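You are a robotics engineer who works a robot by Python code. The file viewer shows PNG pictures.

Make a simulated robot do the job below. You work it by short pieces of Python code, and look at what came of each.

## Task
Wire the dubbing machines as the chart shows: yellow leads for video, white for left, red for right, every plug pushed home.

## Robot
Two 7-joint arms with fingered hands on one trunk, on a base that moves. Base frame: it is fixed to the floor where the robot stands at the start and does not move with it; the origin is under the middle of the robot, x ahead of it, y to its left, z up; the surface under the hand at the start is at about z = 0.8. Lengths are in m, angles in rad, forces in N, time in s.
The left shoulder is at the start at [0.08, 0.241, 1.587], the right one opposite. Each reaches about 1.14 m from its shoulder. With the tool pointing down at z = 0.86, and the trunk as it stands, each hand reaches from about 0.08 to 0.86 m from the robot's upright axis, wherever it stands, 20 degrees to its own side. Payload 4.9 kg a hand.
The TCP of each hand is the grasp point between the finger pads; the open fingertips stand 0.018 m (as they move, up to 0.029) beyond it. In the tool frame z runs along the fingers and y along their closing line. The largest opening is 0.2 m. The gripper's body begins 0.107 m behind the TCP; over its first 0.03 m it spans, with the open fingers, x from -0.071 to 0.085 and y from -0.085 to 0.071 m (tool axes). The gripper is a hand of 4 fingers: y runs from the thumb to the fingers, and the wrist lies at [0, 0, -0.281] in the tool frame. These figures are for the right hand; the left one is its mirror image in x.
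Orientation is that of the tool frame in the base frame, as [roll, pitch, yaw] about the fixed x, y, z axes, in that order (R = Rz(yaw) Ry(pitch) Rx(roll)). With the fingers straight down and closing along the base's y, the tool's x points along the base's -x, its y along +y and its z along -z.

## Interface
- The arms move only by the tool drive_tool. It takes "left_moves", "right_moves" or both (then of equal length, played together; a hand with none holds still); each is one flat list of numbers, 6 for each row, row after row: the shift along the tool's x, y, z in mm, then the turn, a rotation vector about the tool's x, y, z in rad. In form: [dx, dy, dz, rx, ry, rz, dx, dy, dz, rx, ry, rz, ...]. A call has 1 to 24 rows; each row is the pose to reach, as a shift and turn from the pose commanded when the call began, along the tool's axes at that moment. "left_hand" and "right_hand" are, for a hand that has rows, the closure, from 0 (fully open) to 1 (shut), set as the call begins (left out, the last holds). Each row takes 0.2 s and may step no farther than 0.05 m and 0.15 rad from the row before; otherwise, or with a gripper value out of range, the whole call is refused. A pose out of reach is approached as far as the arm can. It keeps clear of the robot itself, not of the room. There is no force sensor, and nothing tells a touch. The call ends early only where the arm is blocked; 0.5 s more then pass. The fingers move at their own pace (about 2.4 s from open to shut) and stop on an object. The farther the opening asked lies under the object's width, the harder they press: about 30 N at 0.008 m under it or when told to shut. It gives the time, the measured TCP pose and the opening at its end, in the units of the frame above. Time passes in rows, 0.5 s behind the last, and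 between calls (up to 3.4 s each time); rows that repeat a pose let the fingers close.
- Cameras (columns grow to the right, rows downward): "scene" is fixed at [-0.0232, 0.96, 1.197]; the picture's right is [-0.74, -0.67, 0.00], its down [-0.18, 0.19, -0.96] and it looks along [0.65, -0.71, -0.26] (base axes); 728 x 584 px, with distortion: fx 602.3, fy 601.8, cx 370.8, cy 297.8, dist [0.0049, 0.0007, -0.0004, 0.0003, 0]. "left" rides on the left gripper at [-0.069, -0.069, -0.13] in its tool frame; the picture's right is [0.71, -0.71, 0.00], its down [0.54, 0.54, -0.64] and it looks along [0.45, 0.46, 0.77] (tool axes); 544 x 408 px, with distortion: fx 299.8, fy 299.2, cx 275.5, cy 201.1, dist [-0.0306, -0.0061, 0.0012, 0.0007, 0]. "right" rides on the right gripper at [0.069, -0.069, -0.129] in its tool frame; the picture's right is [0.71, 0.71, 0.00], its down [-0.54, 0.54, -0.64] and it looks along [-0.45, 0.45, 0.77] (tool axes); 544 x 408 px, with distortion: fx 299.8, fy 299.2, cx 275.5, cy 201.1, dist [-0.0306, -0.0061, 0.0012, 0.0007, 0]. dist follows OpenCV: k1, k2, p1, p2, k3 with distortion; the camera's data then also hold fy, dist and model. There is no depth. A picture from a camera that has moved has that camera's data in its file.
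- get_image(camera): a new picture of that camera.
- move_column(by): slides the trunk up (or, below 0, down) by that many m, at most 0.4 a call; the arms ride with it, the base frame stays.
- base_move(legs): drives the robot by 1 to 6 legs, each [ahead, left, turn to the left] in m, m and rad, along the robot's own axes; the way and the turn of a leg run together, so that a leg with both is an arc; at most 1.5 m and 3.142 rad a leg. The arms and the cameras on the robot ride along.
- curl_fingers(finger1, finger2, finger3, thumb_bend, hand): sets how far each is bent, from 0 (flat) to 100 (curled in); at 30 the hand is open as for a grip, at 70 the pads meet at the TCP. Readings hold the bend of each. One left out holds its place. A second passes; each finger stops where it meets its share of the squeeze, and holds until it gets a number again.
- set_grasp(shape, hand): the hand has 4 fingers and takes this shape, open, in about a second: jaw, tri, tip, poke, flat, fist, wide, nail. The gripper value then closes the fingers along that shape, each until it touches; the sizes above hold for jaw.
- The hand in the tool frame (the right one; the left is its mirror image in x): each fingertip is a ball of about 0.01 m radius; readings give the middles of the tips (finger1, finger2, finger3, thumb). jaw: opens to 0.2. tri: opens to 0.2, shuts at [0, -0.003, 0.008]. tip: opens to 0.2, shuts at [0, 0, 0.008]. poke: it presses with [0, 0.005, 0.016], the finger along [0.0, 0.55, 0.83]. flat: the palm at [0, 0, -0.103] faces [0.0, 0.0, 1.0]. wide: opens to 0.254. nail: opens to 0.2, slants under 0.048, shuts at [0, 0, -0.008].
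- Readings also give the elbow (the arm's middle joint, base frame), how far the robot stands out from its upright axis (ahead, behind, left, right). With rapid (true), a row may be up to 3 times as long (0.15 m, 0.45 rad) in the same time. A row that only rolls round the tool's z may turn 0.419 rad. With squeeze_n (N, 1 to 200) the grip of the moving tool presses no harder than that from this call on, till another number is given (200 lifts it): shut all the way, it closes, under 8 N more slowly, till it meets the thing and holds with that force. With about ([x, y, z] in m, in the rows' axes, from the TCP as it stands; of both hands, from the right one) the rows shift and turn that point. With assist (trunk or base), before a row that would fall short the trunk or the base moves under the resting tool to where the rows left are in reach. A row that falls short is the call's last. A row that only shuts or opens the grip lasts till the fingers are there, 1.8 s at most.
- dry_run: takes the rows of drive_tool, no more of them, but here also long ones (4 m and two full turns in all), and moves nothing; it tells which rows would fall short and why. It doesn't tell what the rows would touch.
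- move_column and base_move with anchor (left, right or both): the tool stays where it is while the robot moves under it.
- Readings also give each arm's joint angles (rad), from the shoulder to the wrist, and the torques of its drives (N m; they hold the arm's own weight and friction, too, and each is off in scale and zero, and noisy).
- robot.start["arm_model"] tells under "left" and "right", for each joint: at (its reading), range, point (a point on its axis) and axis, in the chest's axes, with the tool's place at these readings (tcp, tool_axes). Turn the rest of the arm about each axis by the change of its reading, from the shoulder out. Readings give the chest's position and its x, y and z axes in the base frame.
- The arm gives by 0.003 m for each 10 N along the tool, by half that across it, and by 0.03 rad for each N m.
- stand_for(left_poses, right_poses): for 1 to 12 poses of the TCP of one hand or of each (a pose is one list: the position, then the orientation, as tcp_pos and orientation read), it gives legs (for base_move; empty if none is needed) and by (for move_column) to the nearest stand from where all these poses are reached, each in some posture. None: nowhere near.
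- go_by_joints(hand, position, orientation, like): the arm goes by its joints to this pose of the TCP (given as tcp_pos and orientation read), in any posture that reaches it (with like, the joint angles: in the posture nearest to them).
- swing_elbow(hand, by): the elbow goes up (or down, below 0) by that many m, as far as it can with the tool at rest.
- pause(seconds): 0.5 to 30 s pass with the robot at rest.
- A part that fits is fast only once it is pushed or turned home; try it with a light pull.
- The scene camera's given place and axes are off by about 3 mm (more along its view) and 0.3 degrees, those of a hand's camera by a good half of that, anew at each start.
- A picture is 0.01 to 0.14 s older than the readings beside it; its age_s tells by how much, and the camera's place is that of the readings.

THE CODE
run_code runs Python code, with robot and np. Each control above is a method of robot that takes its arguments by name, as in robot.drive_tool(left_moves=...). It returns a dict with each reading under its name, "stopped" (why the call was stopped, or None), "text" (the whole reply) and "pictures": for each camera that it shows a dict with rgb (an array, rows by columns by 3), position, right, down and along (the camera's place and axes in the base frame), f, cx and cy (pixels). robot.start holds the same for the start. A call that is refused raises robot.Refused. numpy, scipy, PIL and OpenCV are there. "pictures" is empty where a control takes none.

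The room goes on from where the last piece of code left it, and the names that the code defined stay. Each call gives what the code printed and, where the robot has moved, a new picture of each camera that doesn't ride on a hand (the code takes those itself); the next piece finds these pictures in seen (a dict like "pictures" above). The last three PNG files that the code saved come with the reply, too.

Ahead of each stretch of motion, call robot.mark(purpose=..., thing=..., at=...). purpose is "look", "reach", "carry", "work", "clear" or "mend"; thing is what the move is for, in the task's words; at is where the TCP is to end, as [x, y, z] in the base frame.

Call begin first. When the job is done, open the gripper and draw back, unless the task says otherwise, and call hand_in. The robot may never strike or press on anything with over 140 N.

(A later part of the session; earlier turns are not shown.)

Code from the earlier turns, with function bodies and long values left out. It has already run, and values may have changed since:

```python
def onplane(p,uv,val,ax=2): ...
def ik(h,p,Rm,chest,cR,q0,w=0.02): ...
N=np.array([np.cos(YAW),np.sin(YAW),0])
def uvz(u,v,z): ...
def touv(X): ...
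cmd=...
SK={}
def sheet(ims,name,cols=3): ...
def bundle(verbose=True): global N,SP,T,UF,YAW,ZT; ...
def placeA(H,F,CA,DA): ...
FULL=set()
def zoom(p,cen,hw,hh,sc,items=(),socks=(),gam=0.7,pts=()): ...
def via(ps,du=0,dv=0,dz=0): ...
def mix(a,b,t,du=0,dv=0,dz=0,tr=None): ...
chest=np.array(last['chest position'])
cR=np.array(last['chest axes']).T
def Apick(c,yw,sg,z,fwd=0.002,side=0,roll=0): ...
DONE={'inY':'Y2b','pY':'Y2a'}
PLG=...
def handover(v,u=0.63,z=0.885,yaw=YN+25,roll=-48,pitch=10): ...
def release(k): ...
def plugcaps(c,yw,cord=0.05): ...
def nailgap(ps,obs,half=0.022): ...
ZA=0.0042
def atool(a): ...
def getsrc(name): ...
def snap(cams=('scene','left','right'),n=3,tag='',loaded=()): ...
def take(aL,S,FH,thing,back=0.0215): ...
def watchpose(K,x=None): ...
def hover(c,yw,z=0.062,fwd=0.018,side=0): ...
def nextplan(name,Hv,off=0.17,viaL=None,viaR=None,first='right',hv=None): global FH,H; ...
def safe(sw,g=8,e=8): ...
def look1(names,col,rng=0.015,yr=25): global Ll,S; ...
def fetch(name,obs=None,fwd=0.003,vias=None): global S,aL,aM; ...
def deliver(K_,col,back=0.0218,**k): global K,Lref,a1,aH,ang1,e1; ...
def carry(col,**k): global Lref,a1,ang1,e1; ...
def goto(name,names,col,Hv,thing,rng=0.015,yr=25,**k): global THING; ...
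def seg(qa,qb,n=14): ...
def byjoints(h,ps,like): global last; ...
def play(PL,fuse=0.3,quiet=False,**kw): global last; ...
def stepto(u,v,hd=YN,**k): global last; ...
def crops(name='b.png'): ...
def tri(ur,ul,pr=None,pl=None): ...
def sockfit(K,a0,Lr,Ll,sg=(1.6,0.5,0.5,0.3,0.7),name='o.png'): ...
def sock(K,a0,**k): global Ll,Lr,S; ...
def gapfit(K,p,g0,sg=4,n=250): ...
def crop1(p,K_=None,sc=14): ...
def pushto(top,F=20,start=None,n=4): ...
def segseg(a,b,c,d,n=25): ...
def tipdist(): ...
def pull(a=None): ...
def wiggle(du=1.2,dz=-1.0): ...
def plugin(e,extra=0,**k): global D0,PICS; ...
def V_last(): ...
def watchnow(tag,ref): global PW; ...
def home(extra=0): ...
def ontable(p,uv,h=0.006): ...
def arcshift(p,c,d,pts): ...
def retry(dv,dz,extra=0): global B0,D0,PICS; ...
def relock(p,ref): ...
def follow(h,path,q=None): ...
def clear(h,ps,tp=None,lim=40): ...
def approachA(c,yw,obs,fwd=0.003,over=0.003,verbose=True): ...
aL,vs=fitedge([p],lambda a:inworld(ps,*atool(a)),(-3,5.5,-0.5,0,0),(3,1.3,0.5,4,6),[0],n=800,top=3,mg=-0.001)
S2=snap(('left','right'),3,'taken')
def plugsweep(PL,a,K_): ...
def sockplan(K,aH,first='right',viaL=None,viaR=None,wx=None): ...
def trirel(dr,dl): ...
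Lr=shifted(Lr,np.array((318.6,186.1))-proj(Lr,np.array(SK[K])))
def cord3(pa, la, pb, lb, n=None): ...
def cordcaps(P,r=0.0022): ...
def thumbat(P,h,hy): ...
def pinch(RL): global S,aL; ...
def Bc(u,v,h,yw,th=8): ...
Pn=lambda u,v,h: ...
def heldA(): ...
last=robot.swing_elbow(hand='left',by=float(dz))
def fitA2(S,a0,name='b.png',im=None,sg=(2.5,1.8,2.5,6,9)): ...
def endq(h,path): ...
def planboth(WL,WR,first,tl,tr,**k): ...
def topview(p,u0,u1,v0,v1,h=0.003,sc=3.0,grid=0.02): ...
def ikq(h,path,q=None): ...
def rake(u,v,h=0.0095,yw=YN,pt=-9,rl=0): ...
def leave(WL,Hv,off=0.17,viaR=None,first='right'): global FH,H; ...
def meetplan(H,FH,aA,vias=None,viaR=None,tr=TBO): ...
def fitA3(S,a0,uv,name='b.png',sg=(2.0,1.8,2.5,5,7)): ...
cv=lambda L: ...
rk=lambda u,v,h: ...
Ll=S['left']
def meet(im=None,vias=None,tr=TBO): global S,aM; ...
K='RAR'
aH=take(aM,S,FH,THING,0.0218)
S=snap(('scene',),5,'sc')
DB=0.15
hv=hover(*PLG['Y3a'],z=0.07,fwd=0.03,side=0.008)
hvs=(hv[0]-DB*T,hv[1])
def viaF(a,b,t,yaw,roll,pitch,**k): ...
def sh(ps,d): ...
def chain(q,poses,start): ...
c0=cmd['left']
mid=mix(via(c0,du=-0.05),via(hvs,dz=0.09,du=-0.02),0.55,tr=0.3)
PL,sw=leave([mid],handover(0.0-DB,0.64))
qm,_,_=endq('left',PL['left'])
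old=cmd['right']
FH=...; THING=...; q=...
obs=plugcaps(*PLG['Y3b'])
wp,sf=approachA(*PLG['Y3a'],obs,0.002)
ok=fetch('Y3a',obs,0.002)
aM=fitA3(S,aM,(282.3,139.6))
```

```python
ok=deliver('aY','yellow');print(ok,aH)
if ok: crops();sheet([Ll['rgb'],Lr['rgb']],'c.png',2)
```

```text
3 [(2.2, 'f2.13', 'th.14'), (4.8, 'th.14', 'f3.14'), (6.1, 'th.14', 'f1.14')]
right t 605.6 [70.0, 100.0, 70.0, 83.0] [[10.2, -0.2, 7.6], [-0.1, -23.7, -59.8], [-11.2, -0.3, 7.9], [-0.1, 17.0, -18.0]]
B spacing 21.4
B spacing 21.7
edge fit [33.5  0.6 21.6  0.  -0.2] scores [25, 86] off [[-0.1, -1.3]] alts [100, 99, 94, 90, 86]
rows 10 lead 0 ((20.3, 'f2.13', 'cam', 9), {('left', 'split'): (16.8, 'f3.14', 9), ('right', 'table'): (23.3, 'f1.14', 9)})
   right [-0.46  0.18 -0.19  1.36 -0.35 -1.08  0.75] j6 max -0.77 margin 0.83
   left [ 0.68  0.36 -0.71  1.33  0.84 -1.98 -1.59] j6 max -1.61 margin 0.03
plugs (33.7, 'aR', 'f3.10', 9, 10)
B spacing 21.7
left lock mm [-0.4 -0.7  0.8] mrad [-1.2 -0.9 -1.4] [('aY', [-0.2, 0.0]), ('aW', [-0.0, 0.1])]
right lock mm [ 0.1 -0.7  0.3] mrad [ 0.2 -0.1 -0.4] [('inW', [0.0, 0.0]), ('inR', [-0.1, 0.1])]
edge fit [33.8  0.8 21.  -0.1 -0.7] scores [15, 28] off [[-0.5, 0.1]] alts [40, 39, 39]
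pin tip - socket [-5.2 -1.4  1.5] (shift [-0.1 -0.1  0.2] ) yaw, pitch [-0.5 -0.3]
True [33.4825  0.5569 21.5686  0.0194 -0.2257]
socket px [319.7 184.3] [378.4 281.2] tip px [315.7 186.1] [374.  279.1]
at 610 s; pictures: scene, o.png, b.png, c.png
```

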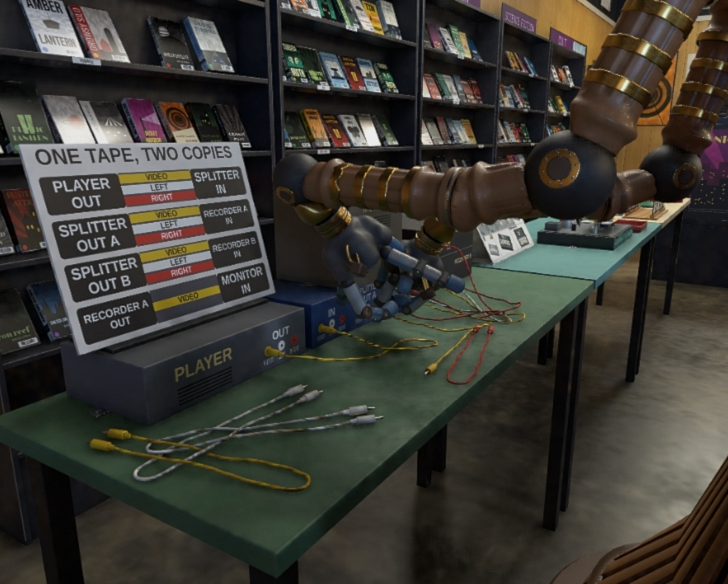

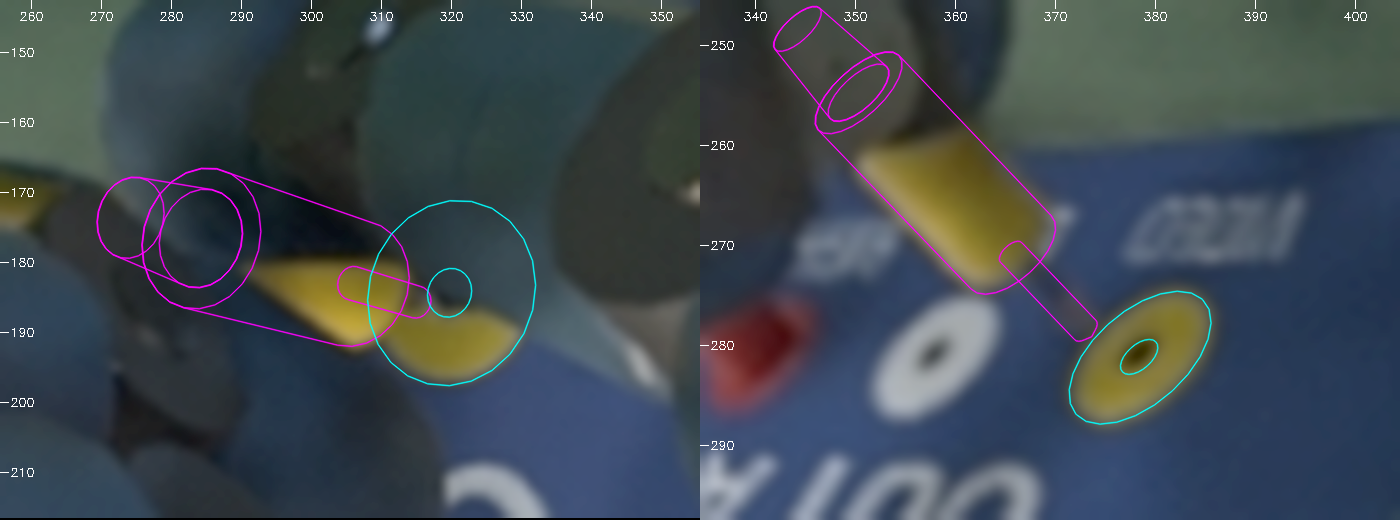

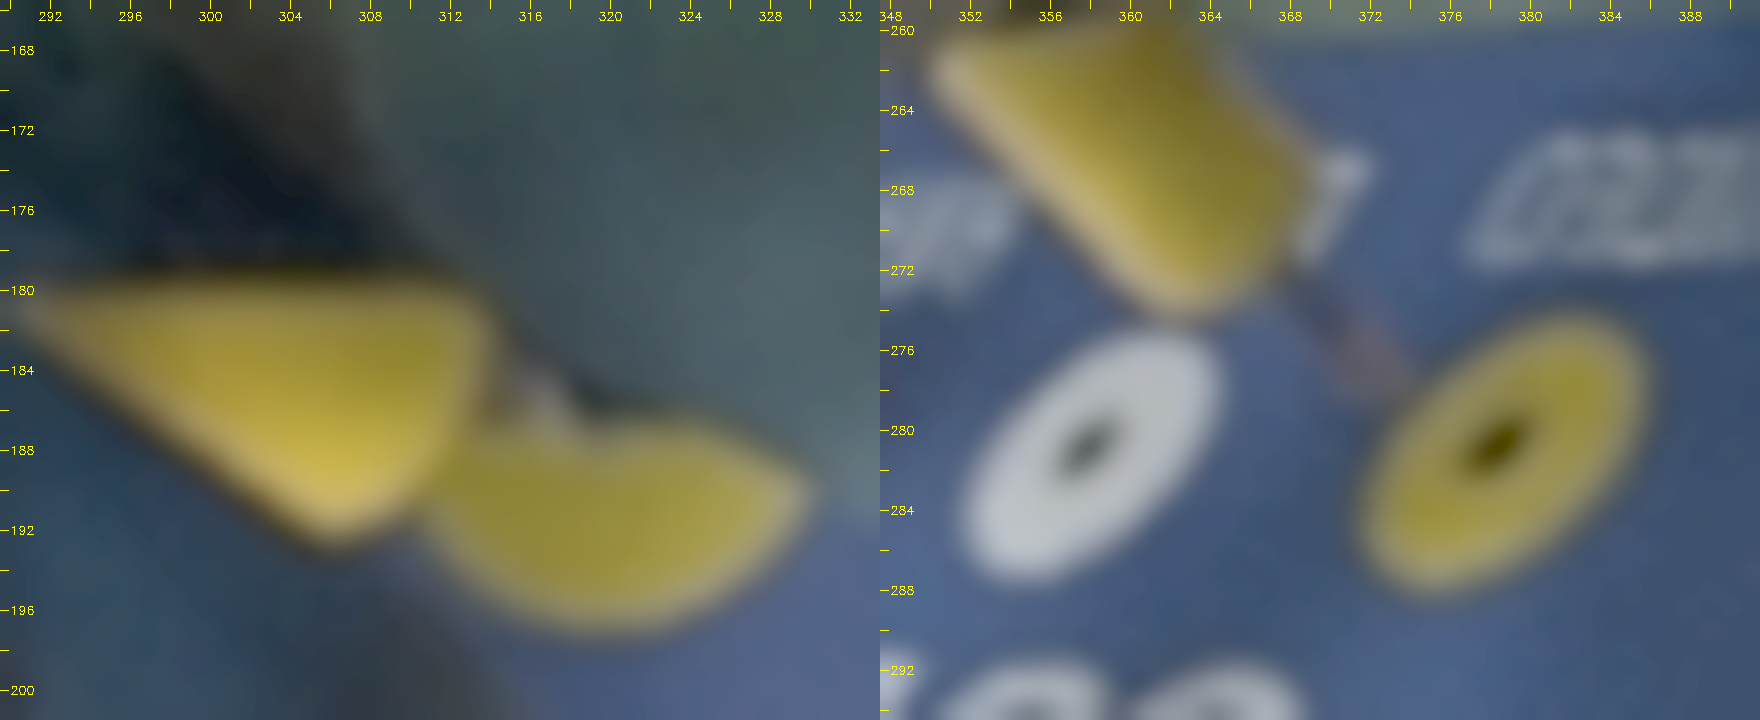

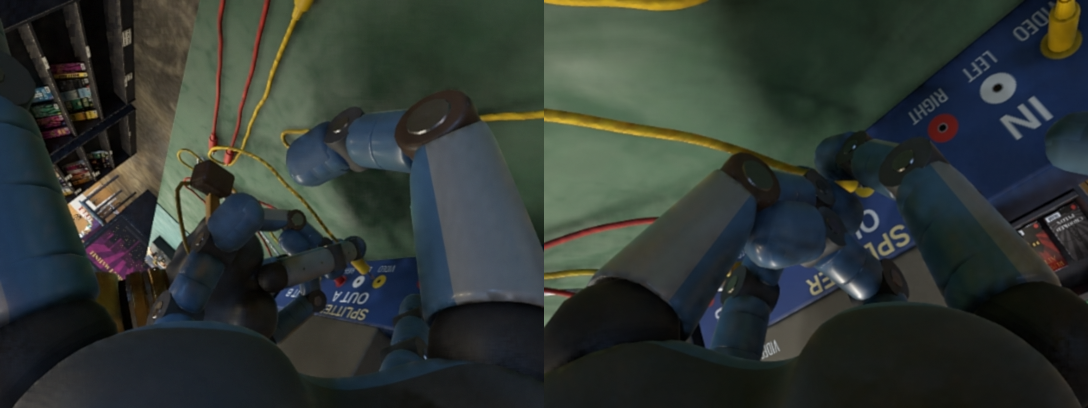

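```python
ok=plugin((-5.3,-0.6,0.9))
```

```text
force [ 3.9  0.3 -1. ] tips from socket [-44.2   0.   -0.6] bent -2.6 apart 21.2
[shift -0.9 -0.8] gap 10.5 yaw 0.2 pitch -1.2 scores [17, 16, 15, 16, 15, 14, 15, 15, 16, 16, 20, 22, 22, 20, 17, 13, 7] hole grey 28
top 29.2 give [-5.9  1.5 -4. ] force [18.9 -1.   0.6] tips from socket [-31.   -1.2  -0.1] bent -4.7 apart 21.1
[no shift, cc 0.60] [-0.5658 -1.1594] tips 31.0, home at 33.6
force [-3.2 -0.7  3.8] tips from socket [-33.5  -0.7   1.5] bent 6.3 apart 20.8
[no shift, cc 0.69] [-1.095  -1.2899] HOME, see picture
at 614 s; pictures: scene, o.png
```

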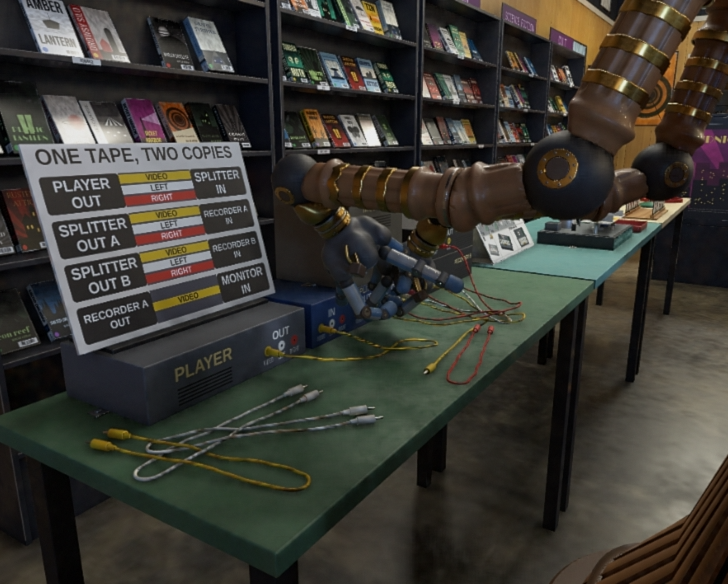

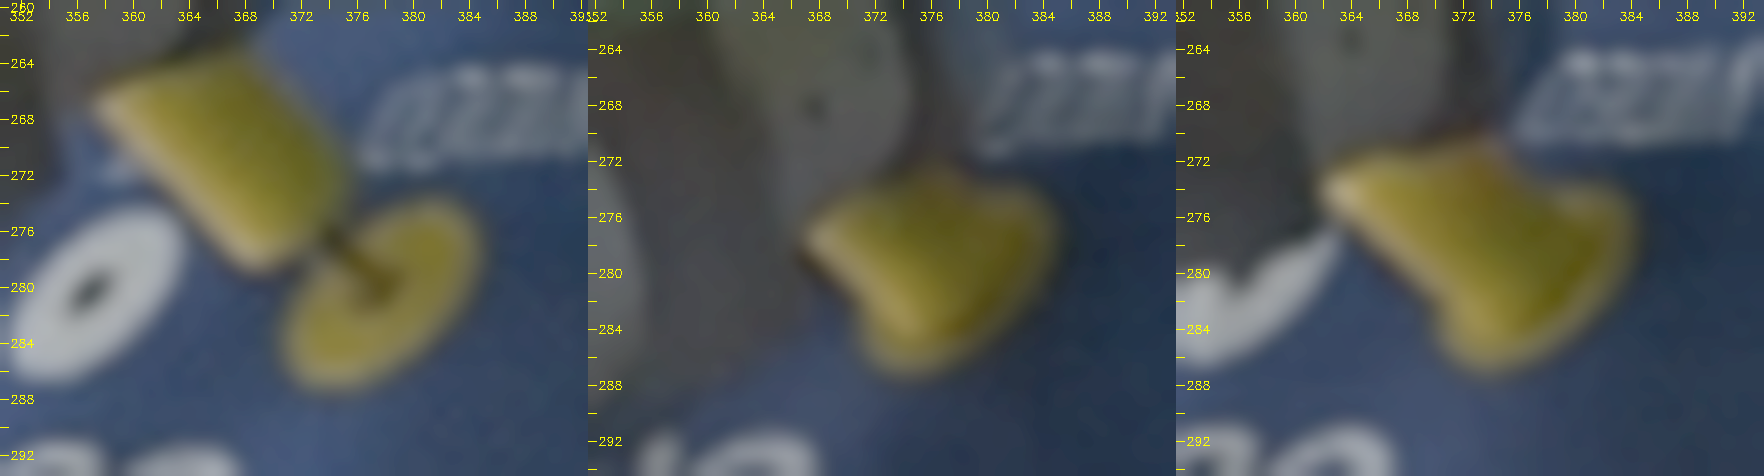

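```python
FULL.add(K);DONE[K]='Y3a'
S=snap(('scene','left'),5,'sc')
sheet([topview(S['scene'],0.48,0.76,-0.3,0.2,0.004,1.8,0.05),topview(S['left'],0.48,0.76,-0.3,0.2,0.004,1.8,0.05)],'a.png',2)
X=np.array(SK['inY'])
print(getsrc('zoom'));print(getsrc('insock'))
sheet([zoom(Lr,X-0.01*N,40,35,10,[(X-0.013*N,N)],[X]),zoom(Lr,X-0.01*N,40,35,10,[],[])],'b.png',2)
```

```text
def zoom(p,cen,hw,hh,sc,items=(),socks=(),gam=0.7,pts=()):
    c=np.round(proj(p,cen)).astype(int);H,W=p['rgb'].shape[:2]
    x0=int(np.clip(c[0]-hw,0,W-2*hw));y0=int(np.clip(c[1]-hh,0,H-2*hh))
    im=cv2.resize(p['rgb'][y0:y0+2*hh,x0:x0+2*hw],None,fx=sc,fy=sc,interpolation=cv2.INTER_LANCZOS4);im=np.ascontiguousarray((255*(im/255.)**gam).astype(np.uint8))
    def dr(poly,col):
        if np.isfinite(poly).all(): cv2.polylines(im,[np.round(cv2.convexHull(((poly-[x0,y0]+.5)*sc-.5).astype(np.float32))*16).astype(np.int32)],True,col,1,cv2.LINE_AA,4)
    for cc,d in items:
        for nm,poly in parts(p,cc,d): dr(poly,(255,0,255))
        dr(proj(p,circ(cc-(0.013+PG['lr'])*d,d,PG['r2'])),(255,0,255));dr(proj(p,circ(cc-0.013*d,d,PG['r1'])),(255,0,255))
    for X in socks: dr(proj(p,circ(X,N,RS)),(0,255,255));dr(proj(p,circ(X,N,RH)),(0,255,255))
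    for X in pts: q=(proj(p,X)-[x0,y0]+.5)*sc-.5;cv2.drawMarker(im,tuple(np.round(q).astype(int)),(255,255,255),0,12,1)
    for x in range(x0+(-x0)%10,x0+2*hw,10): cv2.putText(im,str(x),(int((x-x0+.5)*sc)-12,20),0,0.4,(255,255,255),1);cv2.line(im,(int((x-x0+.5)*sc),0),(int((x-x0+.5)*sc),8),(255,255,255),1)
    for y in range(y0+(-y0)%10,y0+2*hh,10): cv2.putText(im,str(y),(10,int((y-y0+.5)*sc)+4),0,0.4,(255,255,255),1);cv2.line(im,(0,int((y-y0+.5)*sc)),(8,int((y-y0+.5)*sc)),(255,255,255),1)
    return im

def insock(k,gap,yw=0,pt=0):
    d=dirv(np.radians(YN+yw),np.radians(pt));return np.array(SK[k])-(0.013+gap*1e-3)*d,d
at 614 s; pictures: a.png, b.png
```

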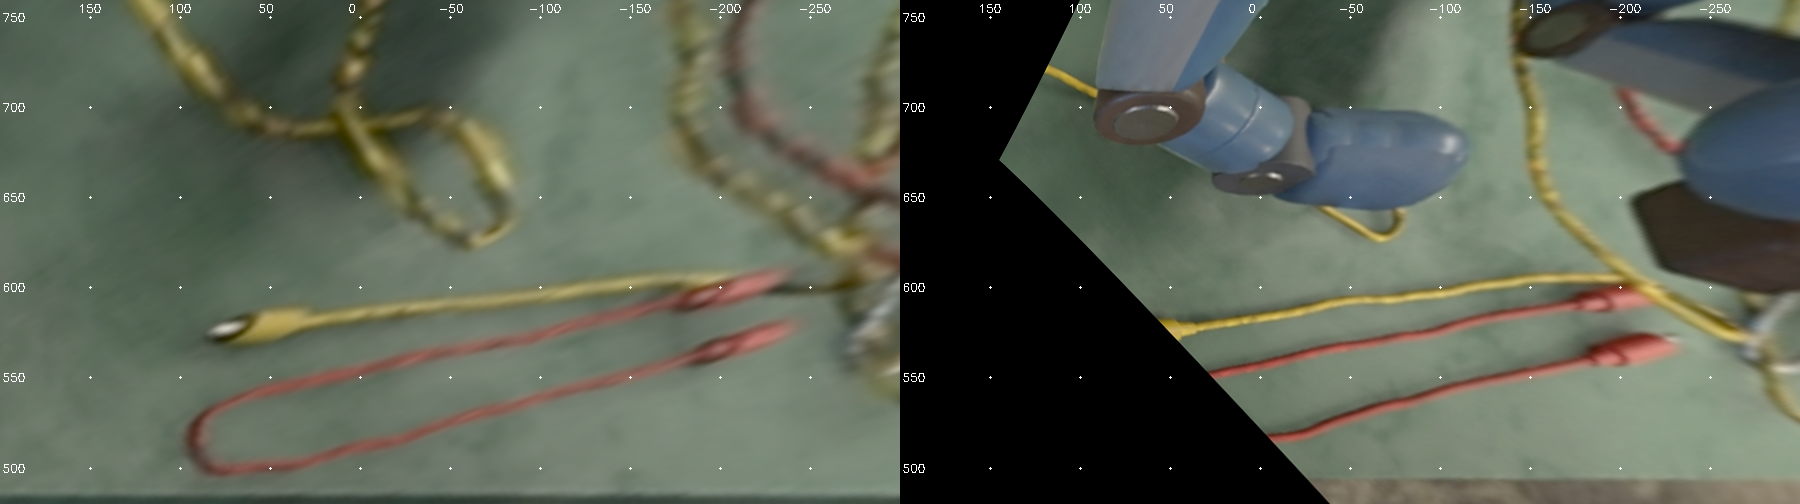

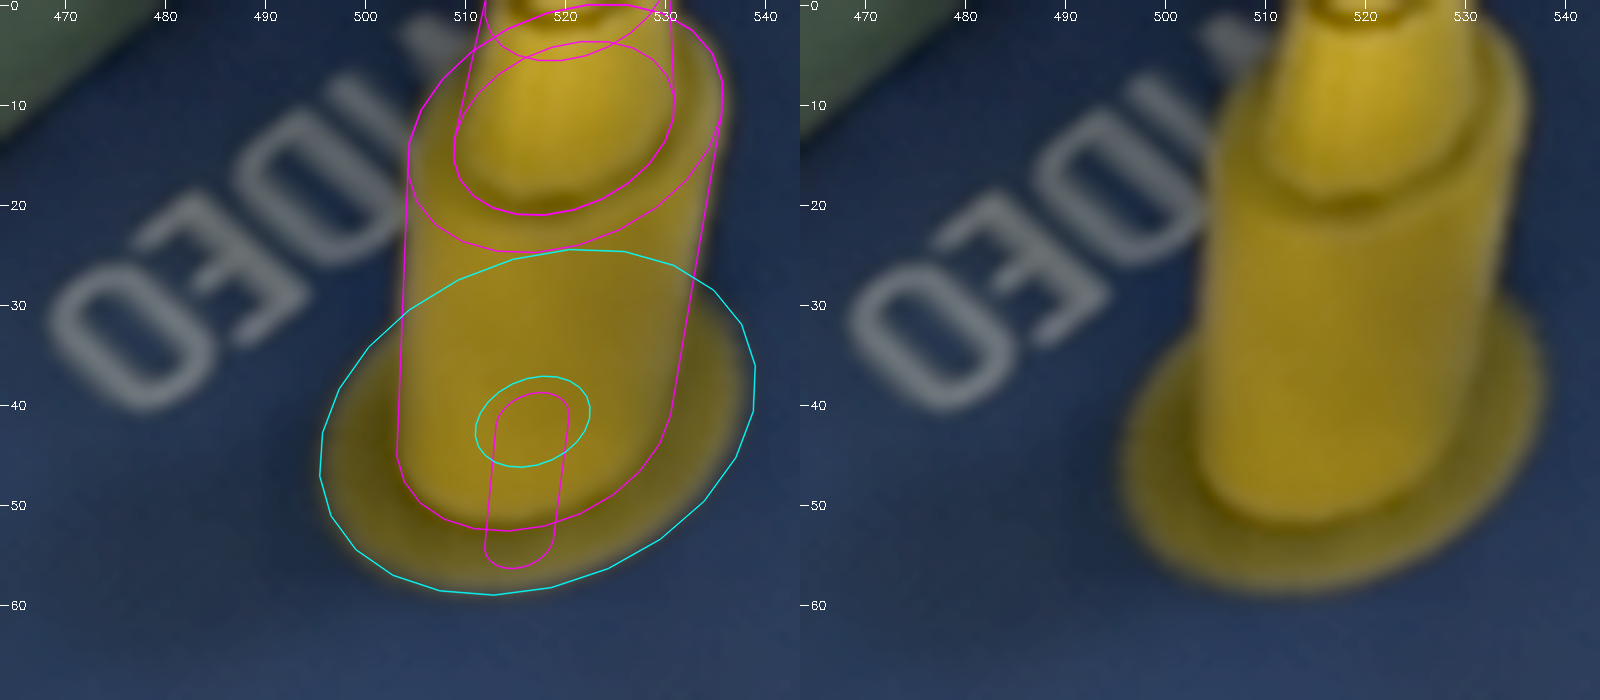

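```python
PLG['Y3b']=(uvz(0.577,0.057,ZT+0.006),107)
hv=hover(*PLG['Y3b'],z=0.07,fwd=0.03,side=0.008)
PL,sw=nextplan('Y3b',handover(-0.04,0.64),hv=hv);print(sw,len(PL['left']))
q,_,_=endq('left',PL['left'])
Hs,Fs=handover(-0.04,0.64);aA=placeA(Hs,Fs,*atool(np.array([-4,-2,-2,0,-2.])))
pk=Apick(*PLG['Y3b'],1,0.02);wA=watchpose('RAY')
for o in chain(q,[[pk],[mix(pk,aA,0.42,dz=0.022,tr=0.25),aA],[mix(aA,wA,0.45,du=-0.018,dv=0.02,dz=0.012),wA]],hv): print(o)
```

```text
rows 16 lead 1 ((16.8, 'f2.10', 'cam', 0), {('left', 'split'): (16.9, 'f3.14', 0)})
   right [-0.29 -0.36  0.31  1.85  1.26 -1.23 -0.48] j6 max -1.02 margin 0.59
   left [ 0.84 -0.21 -0.71  1.9  -0.14 -1.74 -0.04] j6 max -1.74 margin 0.02
((16.8, 'f2.10', 'cam', 0), {('left', 'split'): (16.9, 'f3.14', 0)}) 16
([0.83, -0.19, -0.76, 1.76, -0.13, -1.62, 0.04], np.float64(0.0))
([0.66, -0.23, -0.41, 1.77, 0.73, -1.35, -1.59], np.float64(0.0))
([0.17, 0.41, -0.68, 1.48, 0.98, -1.8, -1.04], np.float64(0.0))
at 614 s; pictures: scene
```

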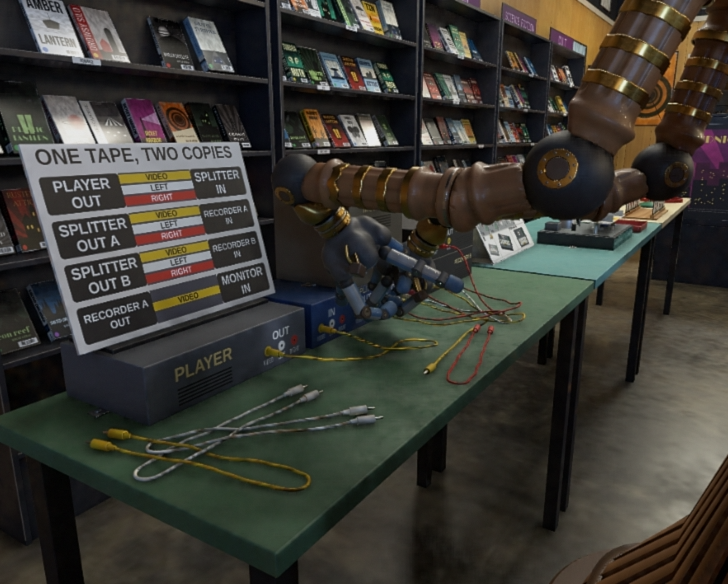

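```python
goto('Y3b',['Y3b'],'Y',handover(-0.04,0.64),'yellow plug for Recorder A',hv=hv)
```

```text
rows 16 lead 1 ((16.8, 'f2.10', 'cam', 0), {('left', 'split'): (16.9, 'f3.14', 0)})
   right [-0.29 -0.36  0.31  1.85  1.26 -1.23 -0.48] j6 max -1.02 margin 0.59
   left [ 0.84 -0.21 -0.71  1.9  -0.14 -1.74 -0.04] j6 max -1.74 margin 0.02
right t 614.9 [67.0, 100.0, 67.0, 84.0] [[16.8, -0.6, 8.0], [0.0, -23.6, -60.3], [-17.8, 1.1, 9.0], [0.4, 17.0, -19.2]]
left lock mm [ 0.6 -1.   0.4] mrad [ 0.1 -0.9 -2.4] [('pR', [-0.2, -0.0])]
Y3b coarse [0.5759 0.0629 0.8046] 106 0.97 fine [0.5757 0.0626 0.8046] 103.9 q 0.98 seen 1.00
at 619 s; pictures: scene, a.png
```

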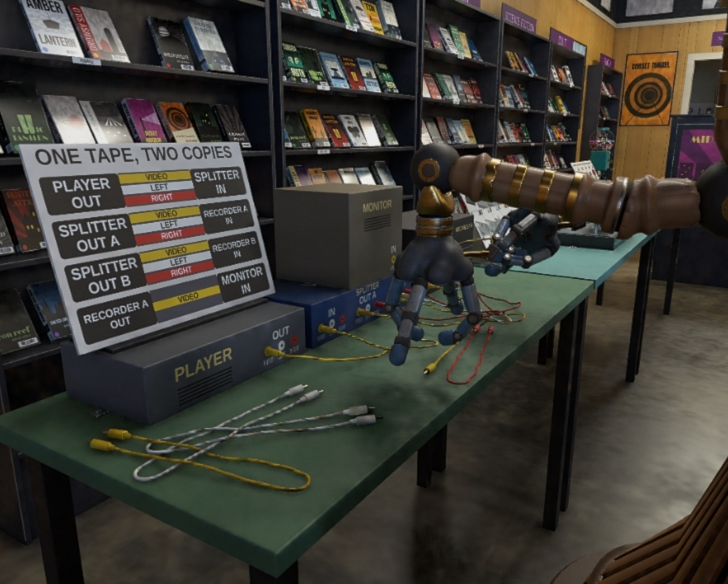

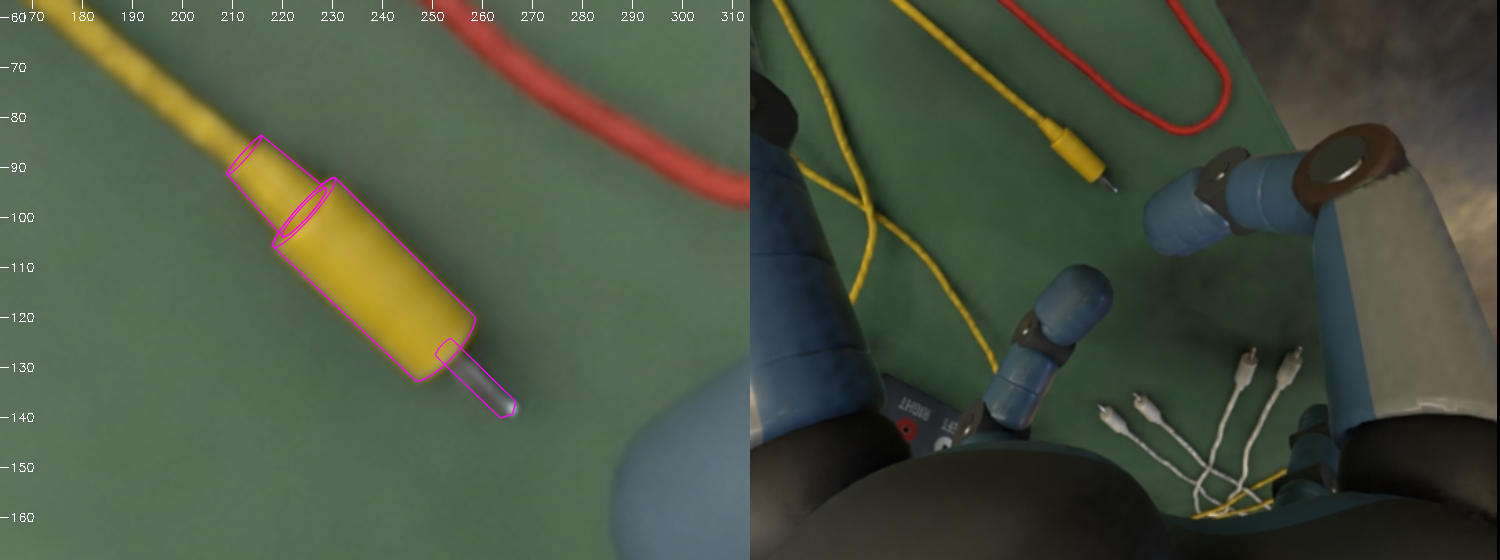

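```python
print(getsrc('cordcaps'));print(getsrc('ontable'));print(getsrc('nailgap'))
P=[onplane(Ll,np.array(p,float),ZT+0.002) if False else None for p in []]
```

```text
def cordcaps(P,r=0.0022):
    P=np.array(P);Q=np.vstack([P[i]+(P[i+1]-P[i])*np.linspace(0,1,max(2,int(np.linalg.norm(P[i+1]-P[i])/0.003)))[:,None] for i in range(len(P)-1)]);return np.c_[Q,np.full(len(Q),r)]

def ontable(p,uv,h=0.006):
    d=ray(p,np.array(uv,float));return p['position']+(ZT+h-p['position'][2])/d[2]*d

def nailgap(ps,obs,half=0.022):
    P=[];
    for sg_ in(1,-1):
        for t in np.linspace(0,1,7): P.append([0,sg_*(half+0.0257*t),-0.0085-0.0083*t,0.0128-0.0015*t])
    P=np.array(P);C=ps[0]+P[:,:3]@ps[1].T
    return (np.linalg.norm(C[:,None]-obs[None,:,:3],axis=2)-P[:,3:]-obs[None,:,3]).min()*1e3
at 619 s; pictures: none, as the robot has not moved
```

```python
P=[ontable(Ll,p,0.002) for p in [(182,0),(233,42),(258,66),(280,80),(309,95)]];print([np.round(touv(p),3) for p in P])
obs=cordcaps(P);print([round(nailgap(Apick(*PLG['Y3b'],1,ZA,0.003,s),obs),1) for s in (0,-0.003,-0.006,-0.01)],approachA(*PLG['Y3b'],obs,0.003)[1])
```

```text
[array([ 0.557, -0.005,  0.801]), array([0.55 , 0.028, 0.801]), array([0.547, 0.048, 0.801]), array([0.541, 0.063, 0.801]), array([0.532, 0.083, 0.801])]
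[np.float64(-0.5), np.float64(0.6), np.float64(1.6), np.float64(3.0)] -0.003
at 619 s; pictures: none, as the robot has not moved
```

```python
ok=fetch('Y3b',obs,0.003);print(ok,aL,aM)
```

```text
end clear {'table': (-5.6, 'f2.14')}
left t 620.1 pinch uvz [0.5778 0.0663 0.7928] err mm [-0.7  0.2  1.2] q [ 0.85 -0.18 -0.76  1.71 -0.12 -1.58 -0.03]
tip heights mm f2 11.4 th 10.0
spacing 24.8 t 622.3 [22.0, 75.0, 19.0, 63.0] [[-119.7, 0.6, 5.3], [0.1, 12.3, -9.9], [123.4, 0.5, 4.1], [-0.1, -12.5, -9.7]]
edge fit [-2.1 -1.4 -2.  -1.5 -3.3] scores [82] off [] alts [81, 81, 81]
rows 14 lead 0 ((19.2, 'f1.14', 'th.4', 9), {})
   left [ 0.7  -0.22 -0.44  1.75  0.73 -1.37 -1.62] j6 max -1.33 margin 0.39
   right [-0.38 -0.21  0.15  1.61  1.22 -0.98 -0.48] j6 max -0.98 margin 0.73
t 625.6 [23.0, 75.0, 20.0, 63.0] [[-119.7, 0.6, 5.3], [0.1, 12.3, -9.9], [123.4, 0.5, 4.1], [-0.1, -12.5, -9.7]]
edge fit [-1.5 -1.5 -1.9 -0.8 -0.8] scores [54] off [] alts [54, 54, 53]
rear px [281.2 143.9]
True [-2.0635 -1.4473 -1.957  -1.5325 -3.2809] [-1.5321 -1.4897 -1.9396 -0.8408 -0.8186]
at 626 s; pictures: scene, a.png, b.png
```

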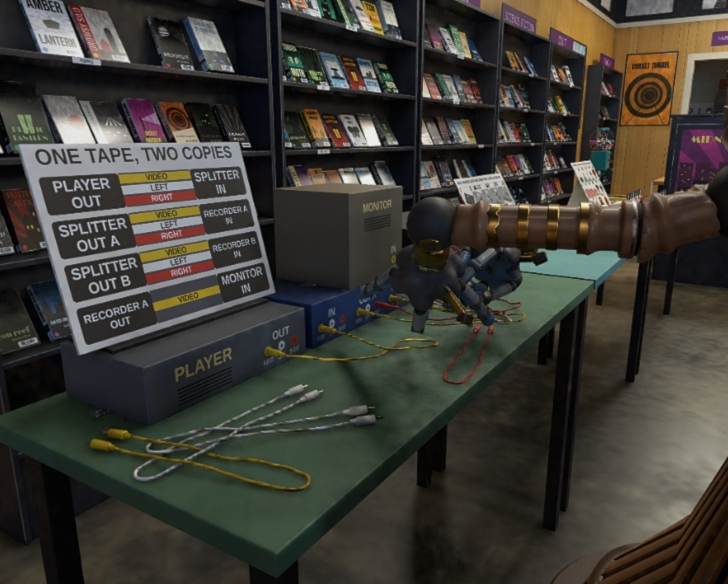

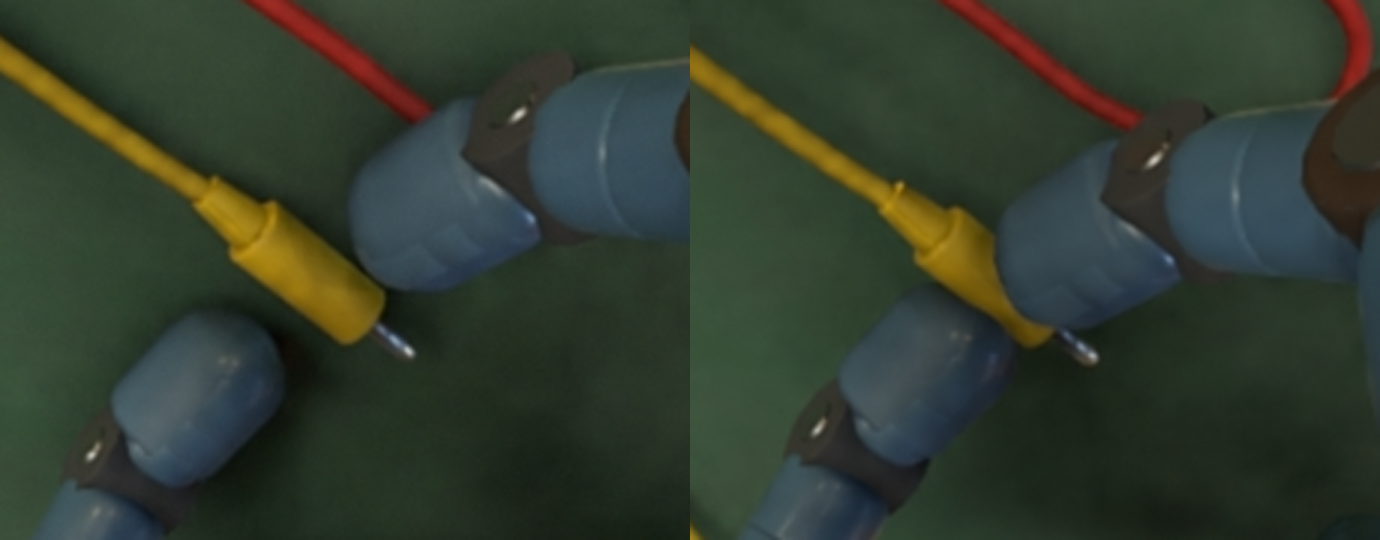

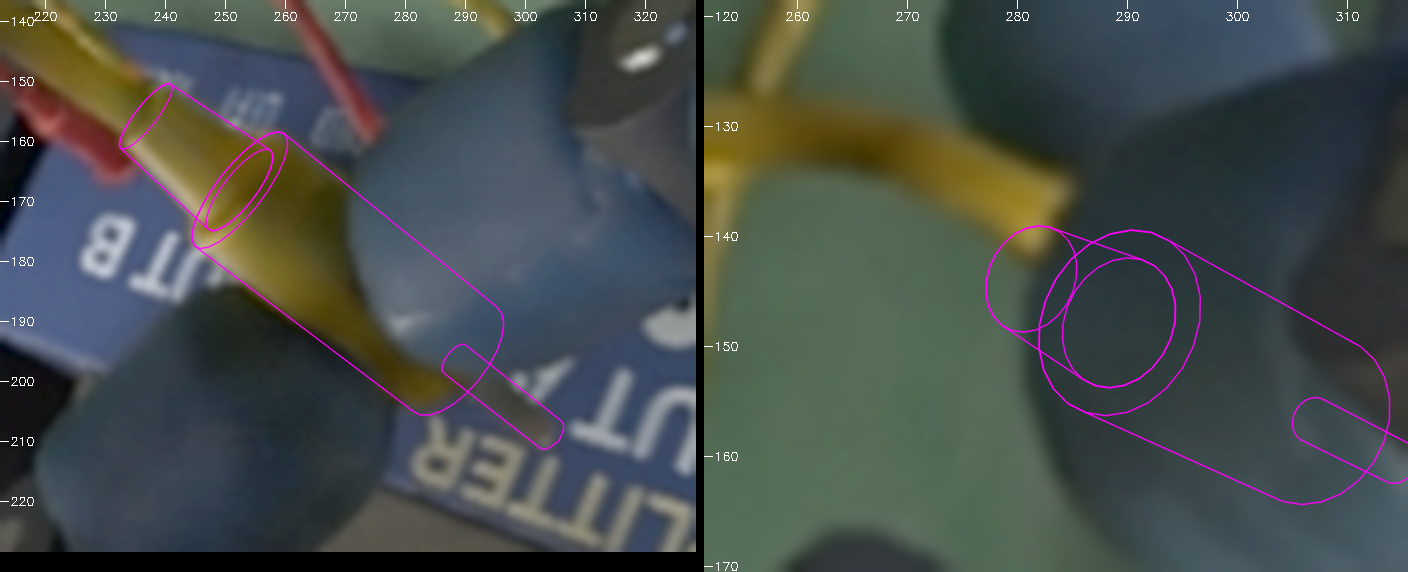

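```python
aM=fitA3(S,aM,(282.5,138.6))
K='RAY';aH=take(aM,S,FH,THING,0.0218);print(aH)
PL,sw=sockplan(K,aH);print(sw,len(PL['right']))
sheet([S2['left']['rgb'],S2['right']['rgb']],'c.png',2)
```

```text
edge fit [-2.3 -1.5 -2.1  3.3  6.5] scores [51] off [] alts [22, 21, 14, 13]
rear px [282.5 138.6]
4 [(1.8, 'f1.9', 'th.4'), (3.1, 'f2.13', 'th.14'), (3.7, 'th.14', 'f1.14')]
right t 628.0 [70.0, 100.0, 70.0, 83.0] [[11.1, 0.1, 8.0], [-0.1, -24.6, -60.0], [-10.7, -0.1, 8.6], [0.0, 16.9, -18.3]]
B spacing 21.8
B spacing 20.0
edge fit [35.6 -0.2 22.4  0.8 -0.7] scores [28, 61] off [[-2.0, 0.4]] alts [90, 89, 89, 81, 79]
[35.6141 -0.2032 22.4069  0.817  -0.6741]
rows 12 lead 1 ((19.9, 'f2.11', 'f1.4', 4), {('left', 'mon'): (17.5, 'f3.14', 11)})
   right [-0.19 -0.07  0.14  1.84 -0.01 -1.15  0.04] j6 max -0.74 margin 0.54
   left [ 0.16  0.42 -0.66  1.46  0.97 -1.81 -1.05] j6 max -1.47 margin 0.19
plugs (32.9, 'RAR', 'f3.10', 11, 12)
((19.9, 'f2.11', 'f1.4', 4), {('left', 'mon'): (17.5, 'f3.14', 11)}) 12
at 630 s; pictures: scene, b.png, a.png, c.png
```

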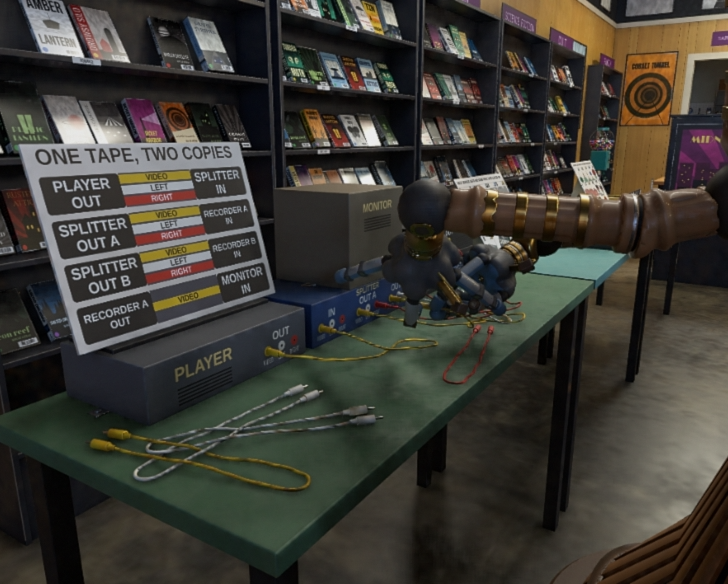

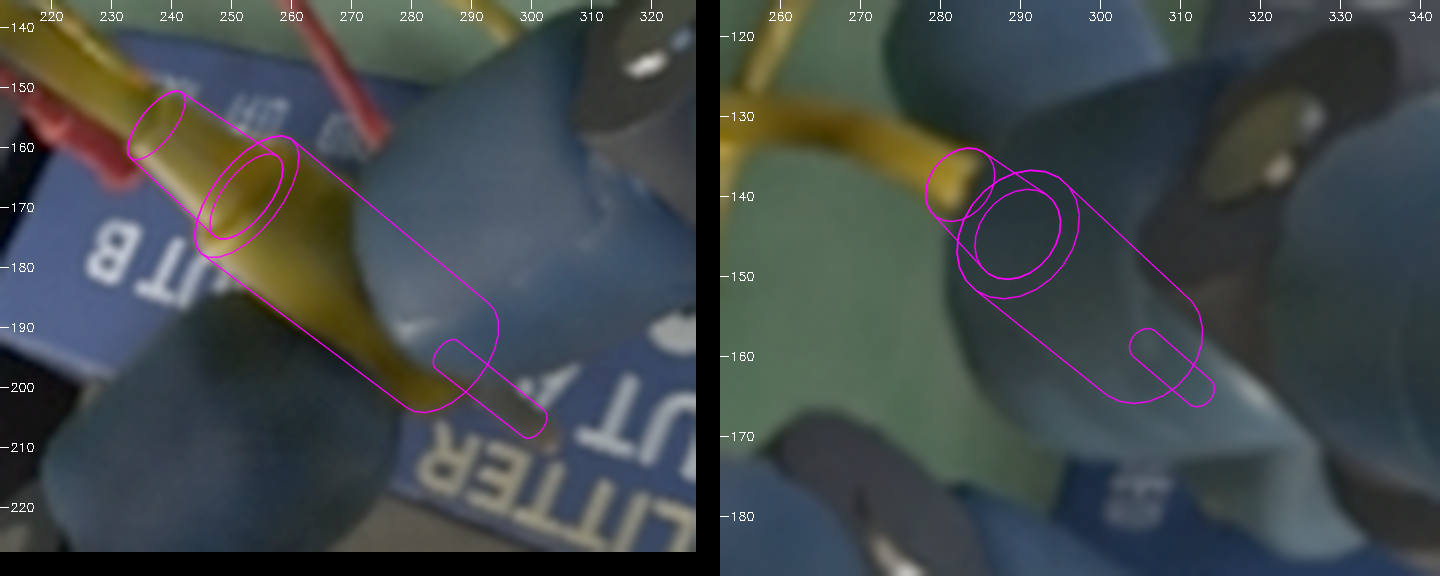

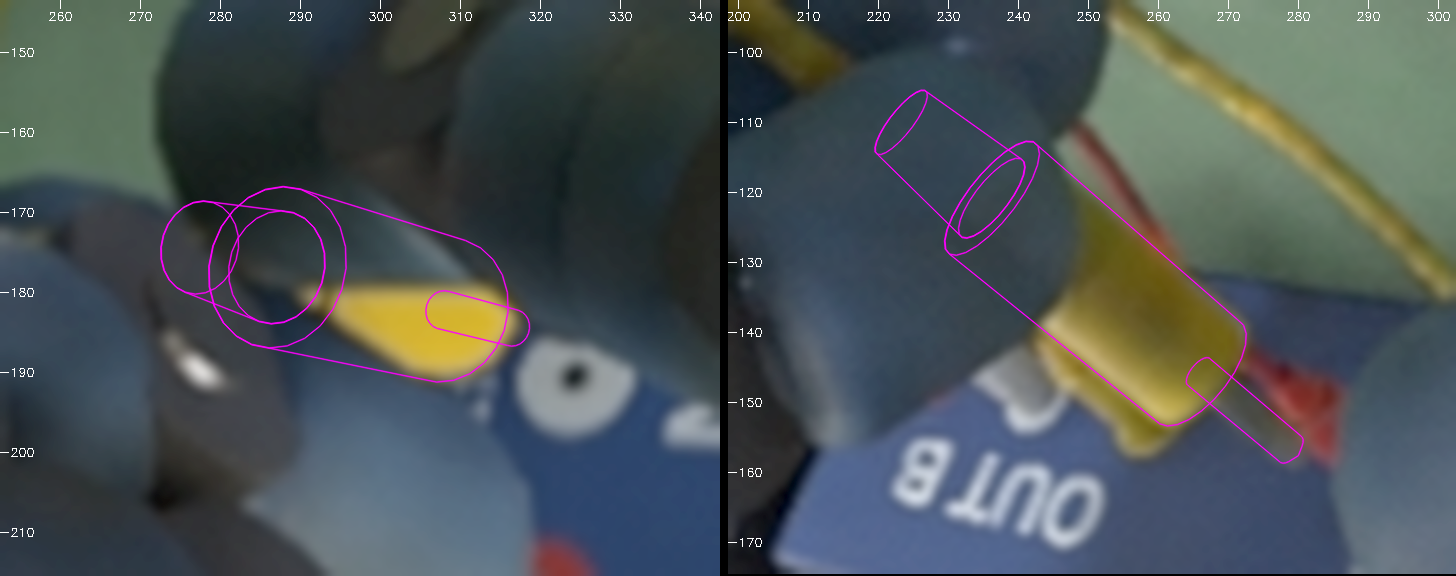

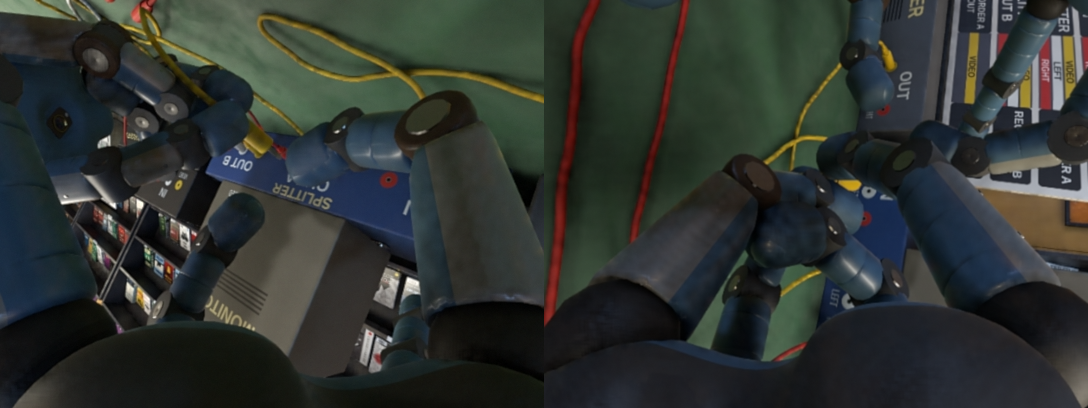

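```python
ok=carry('yellow');print(ok)
if ok: crops();sheet([Ll['rgb'],Lr['rgb']],'c.png',2)
```

```text
rows 12 lead 1 ((19.9, 'f2.11', 'f1.4', 4), {('left', 'mon'): (17.5, 'f3.14', 11)})
   right [-0.19 -0.07  0.14  1.84 -0.01 -1.15  0.04] j6 max -0.74 margin 0.54
   left [ 0.16  0.42 -0.66  1.46  0.97 -1.81 -1.05] j6 max -1.47 margin 0.19
plugs (32.9, 'RAR', 'f3.10', 11, 12)
B spacing 19.6
left lock mm [-0.9 -0.9  0.4] mrad [-1.  -0.2 -2. ] [('RAY', [-0.2, -0.1]), ('RAW', [-0.1, 0.1])]
right lock mm [ 0.2 -2.2 -0.5] mrad [-0.7  0.1 -1. ] [('mon', [-0.1, 0.0])]
edge fit [32.5 -0.3 22.   0.8 -0. ] scores [17, 41] off [[-1.0, -0.1]] alts [50, 49, 47]
pin tip - socket [-5.7 -2.5  1.6] (shift [-0.3 -0.2  0.2] ) yaw, pitch [0.6 3.1]
True
socket px [324.4 184.9] [377.8 282.4] tip px [319.1 187.8] [372.4 280.1]
at 633 s; pictures: scene, o.png, b.png, c.png
```

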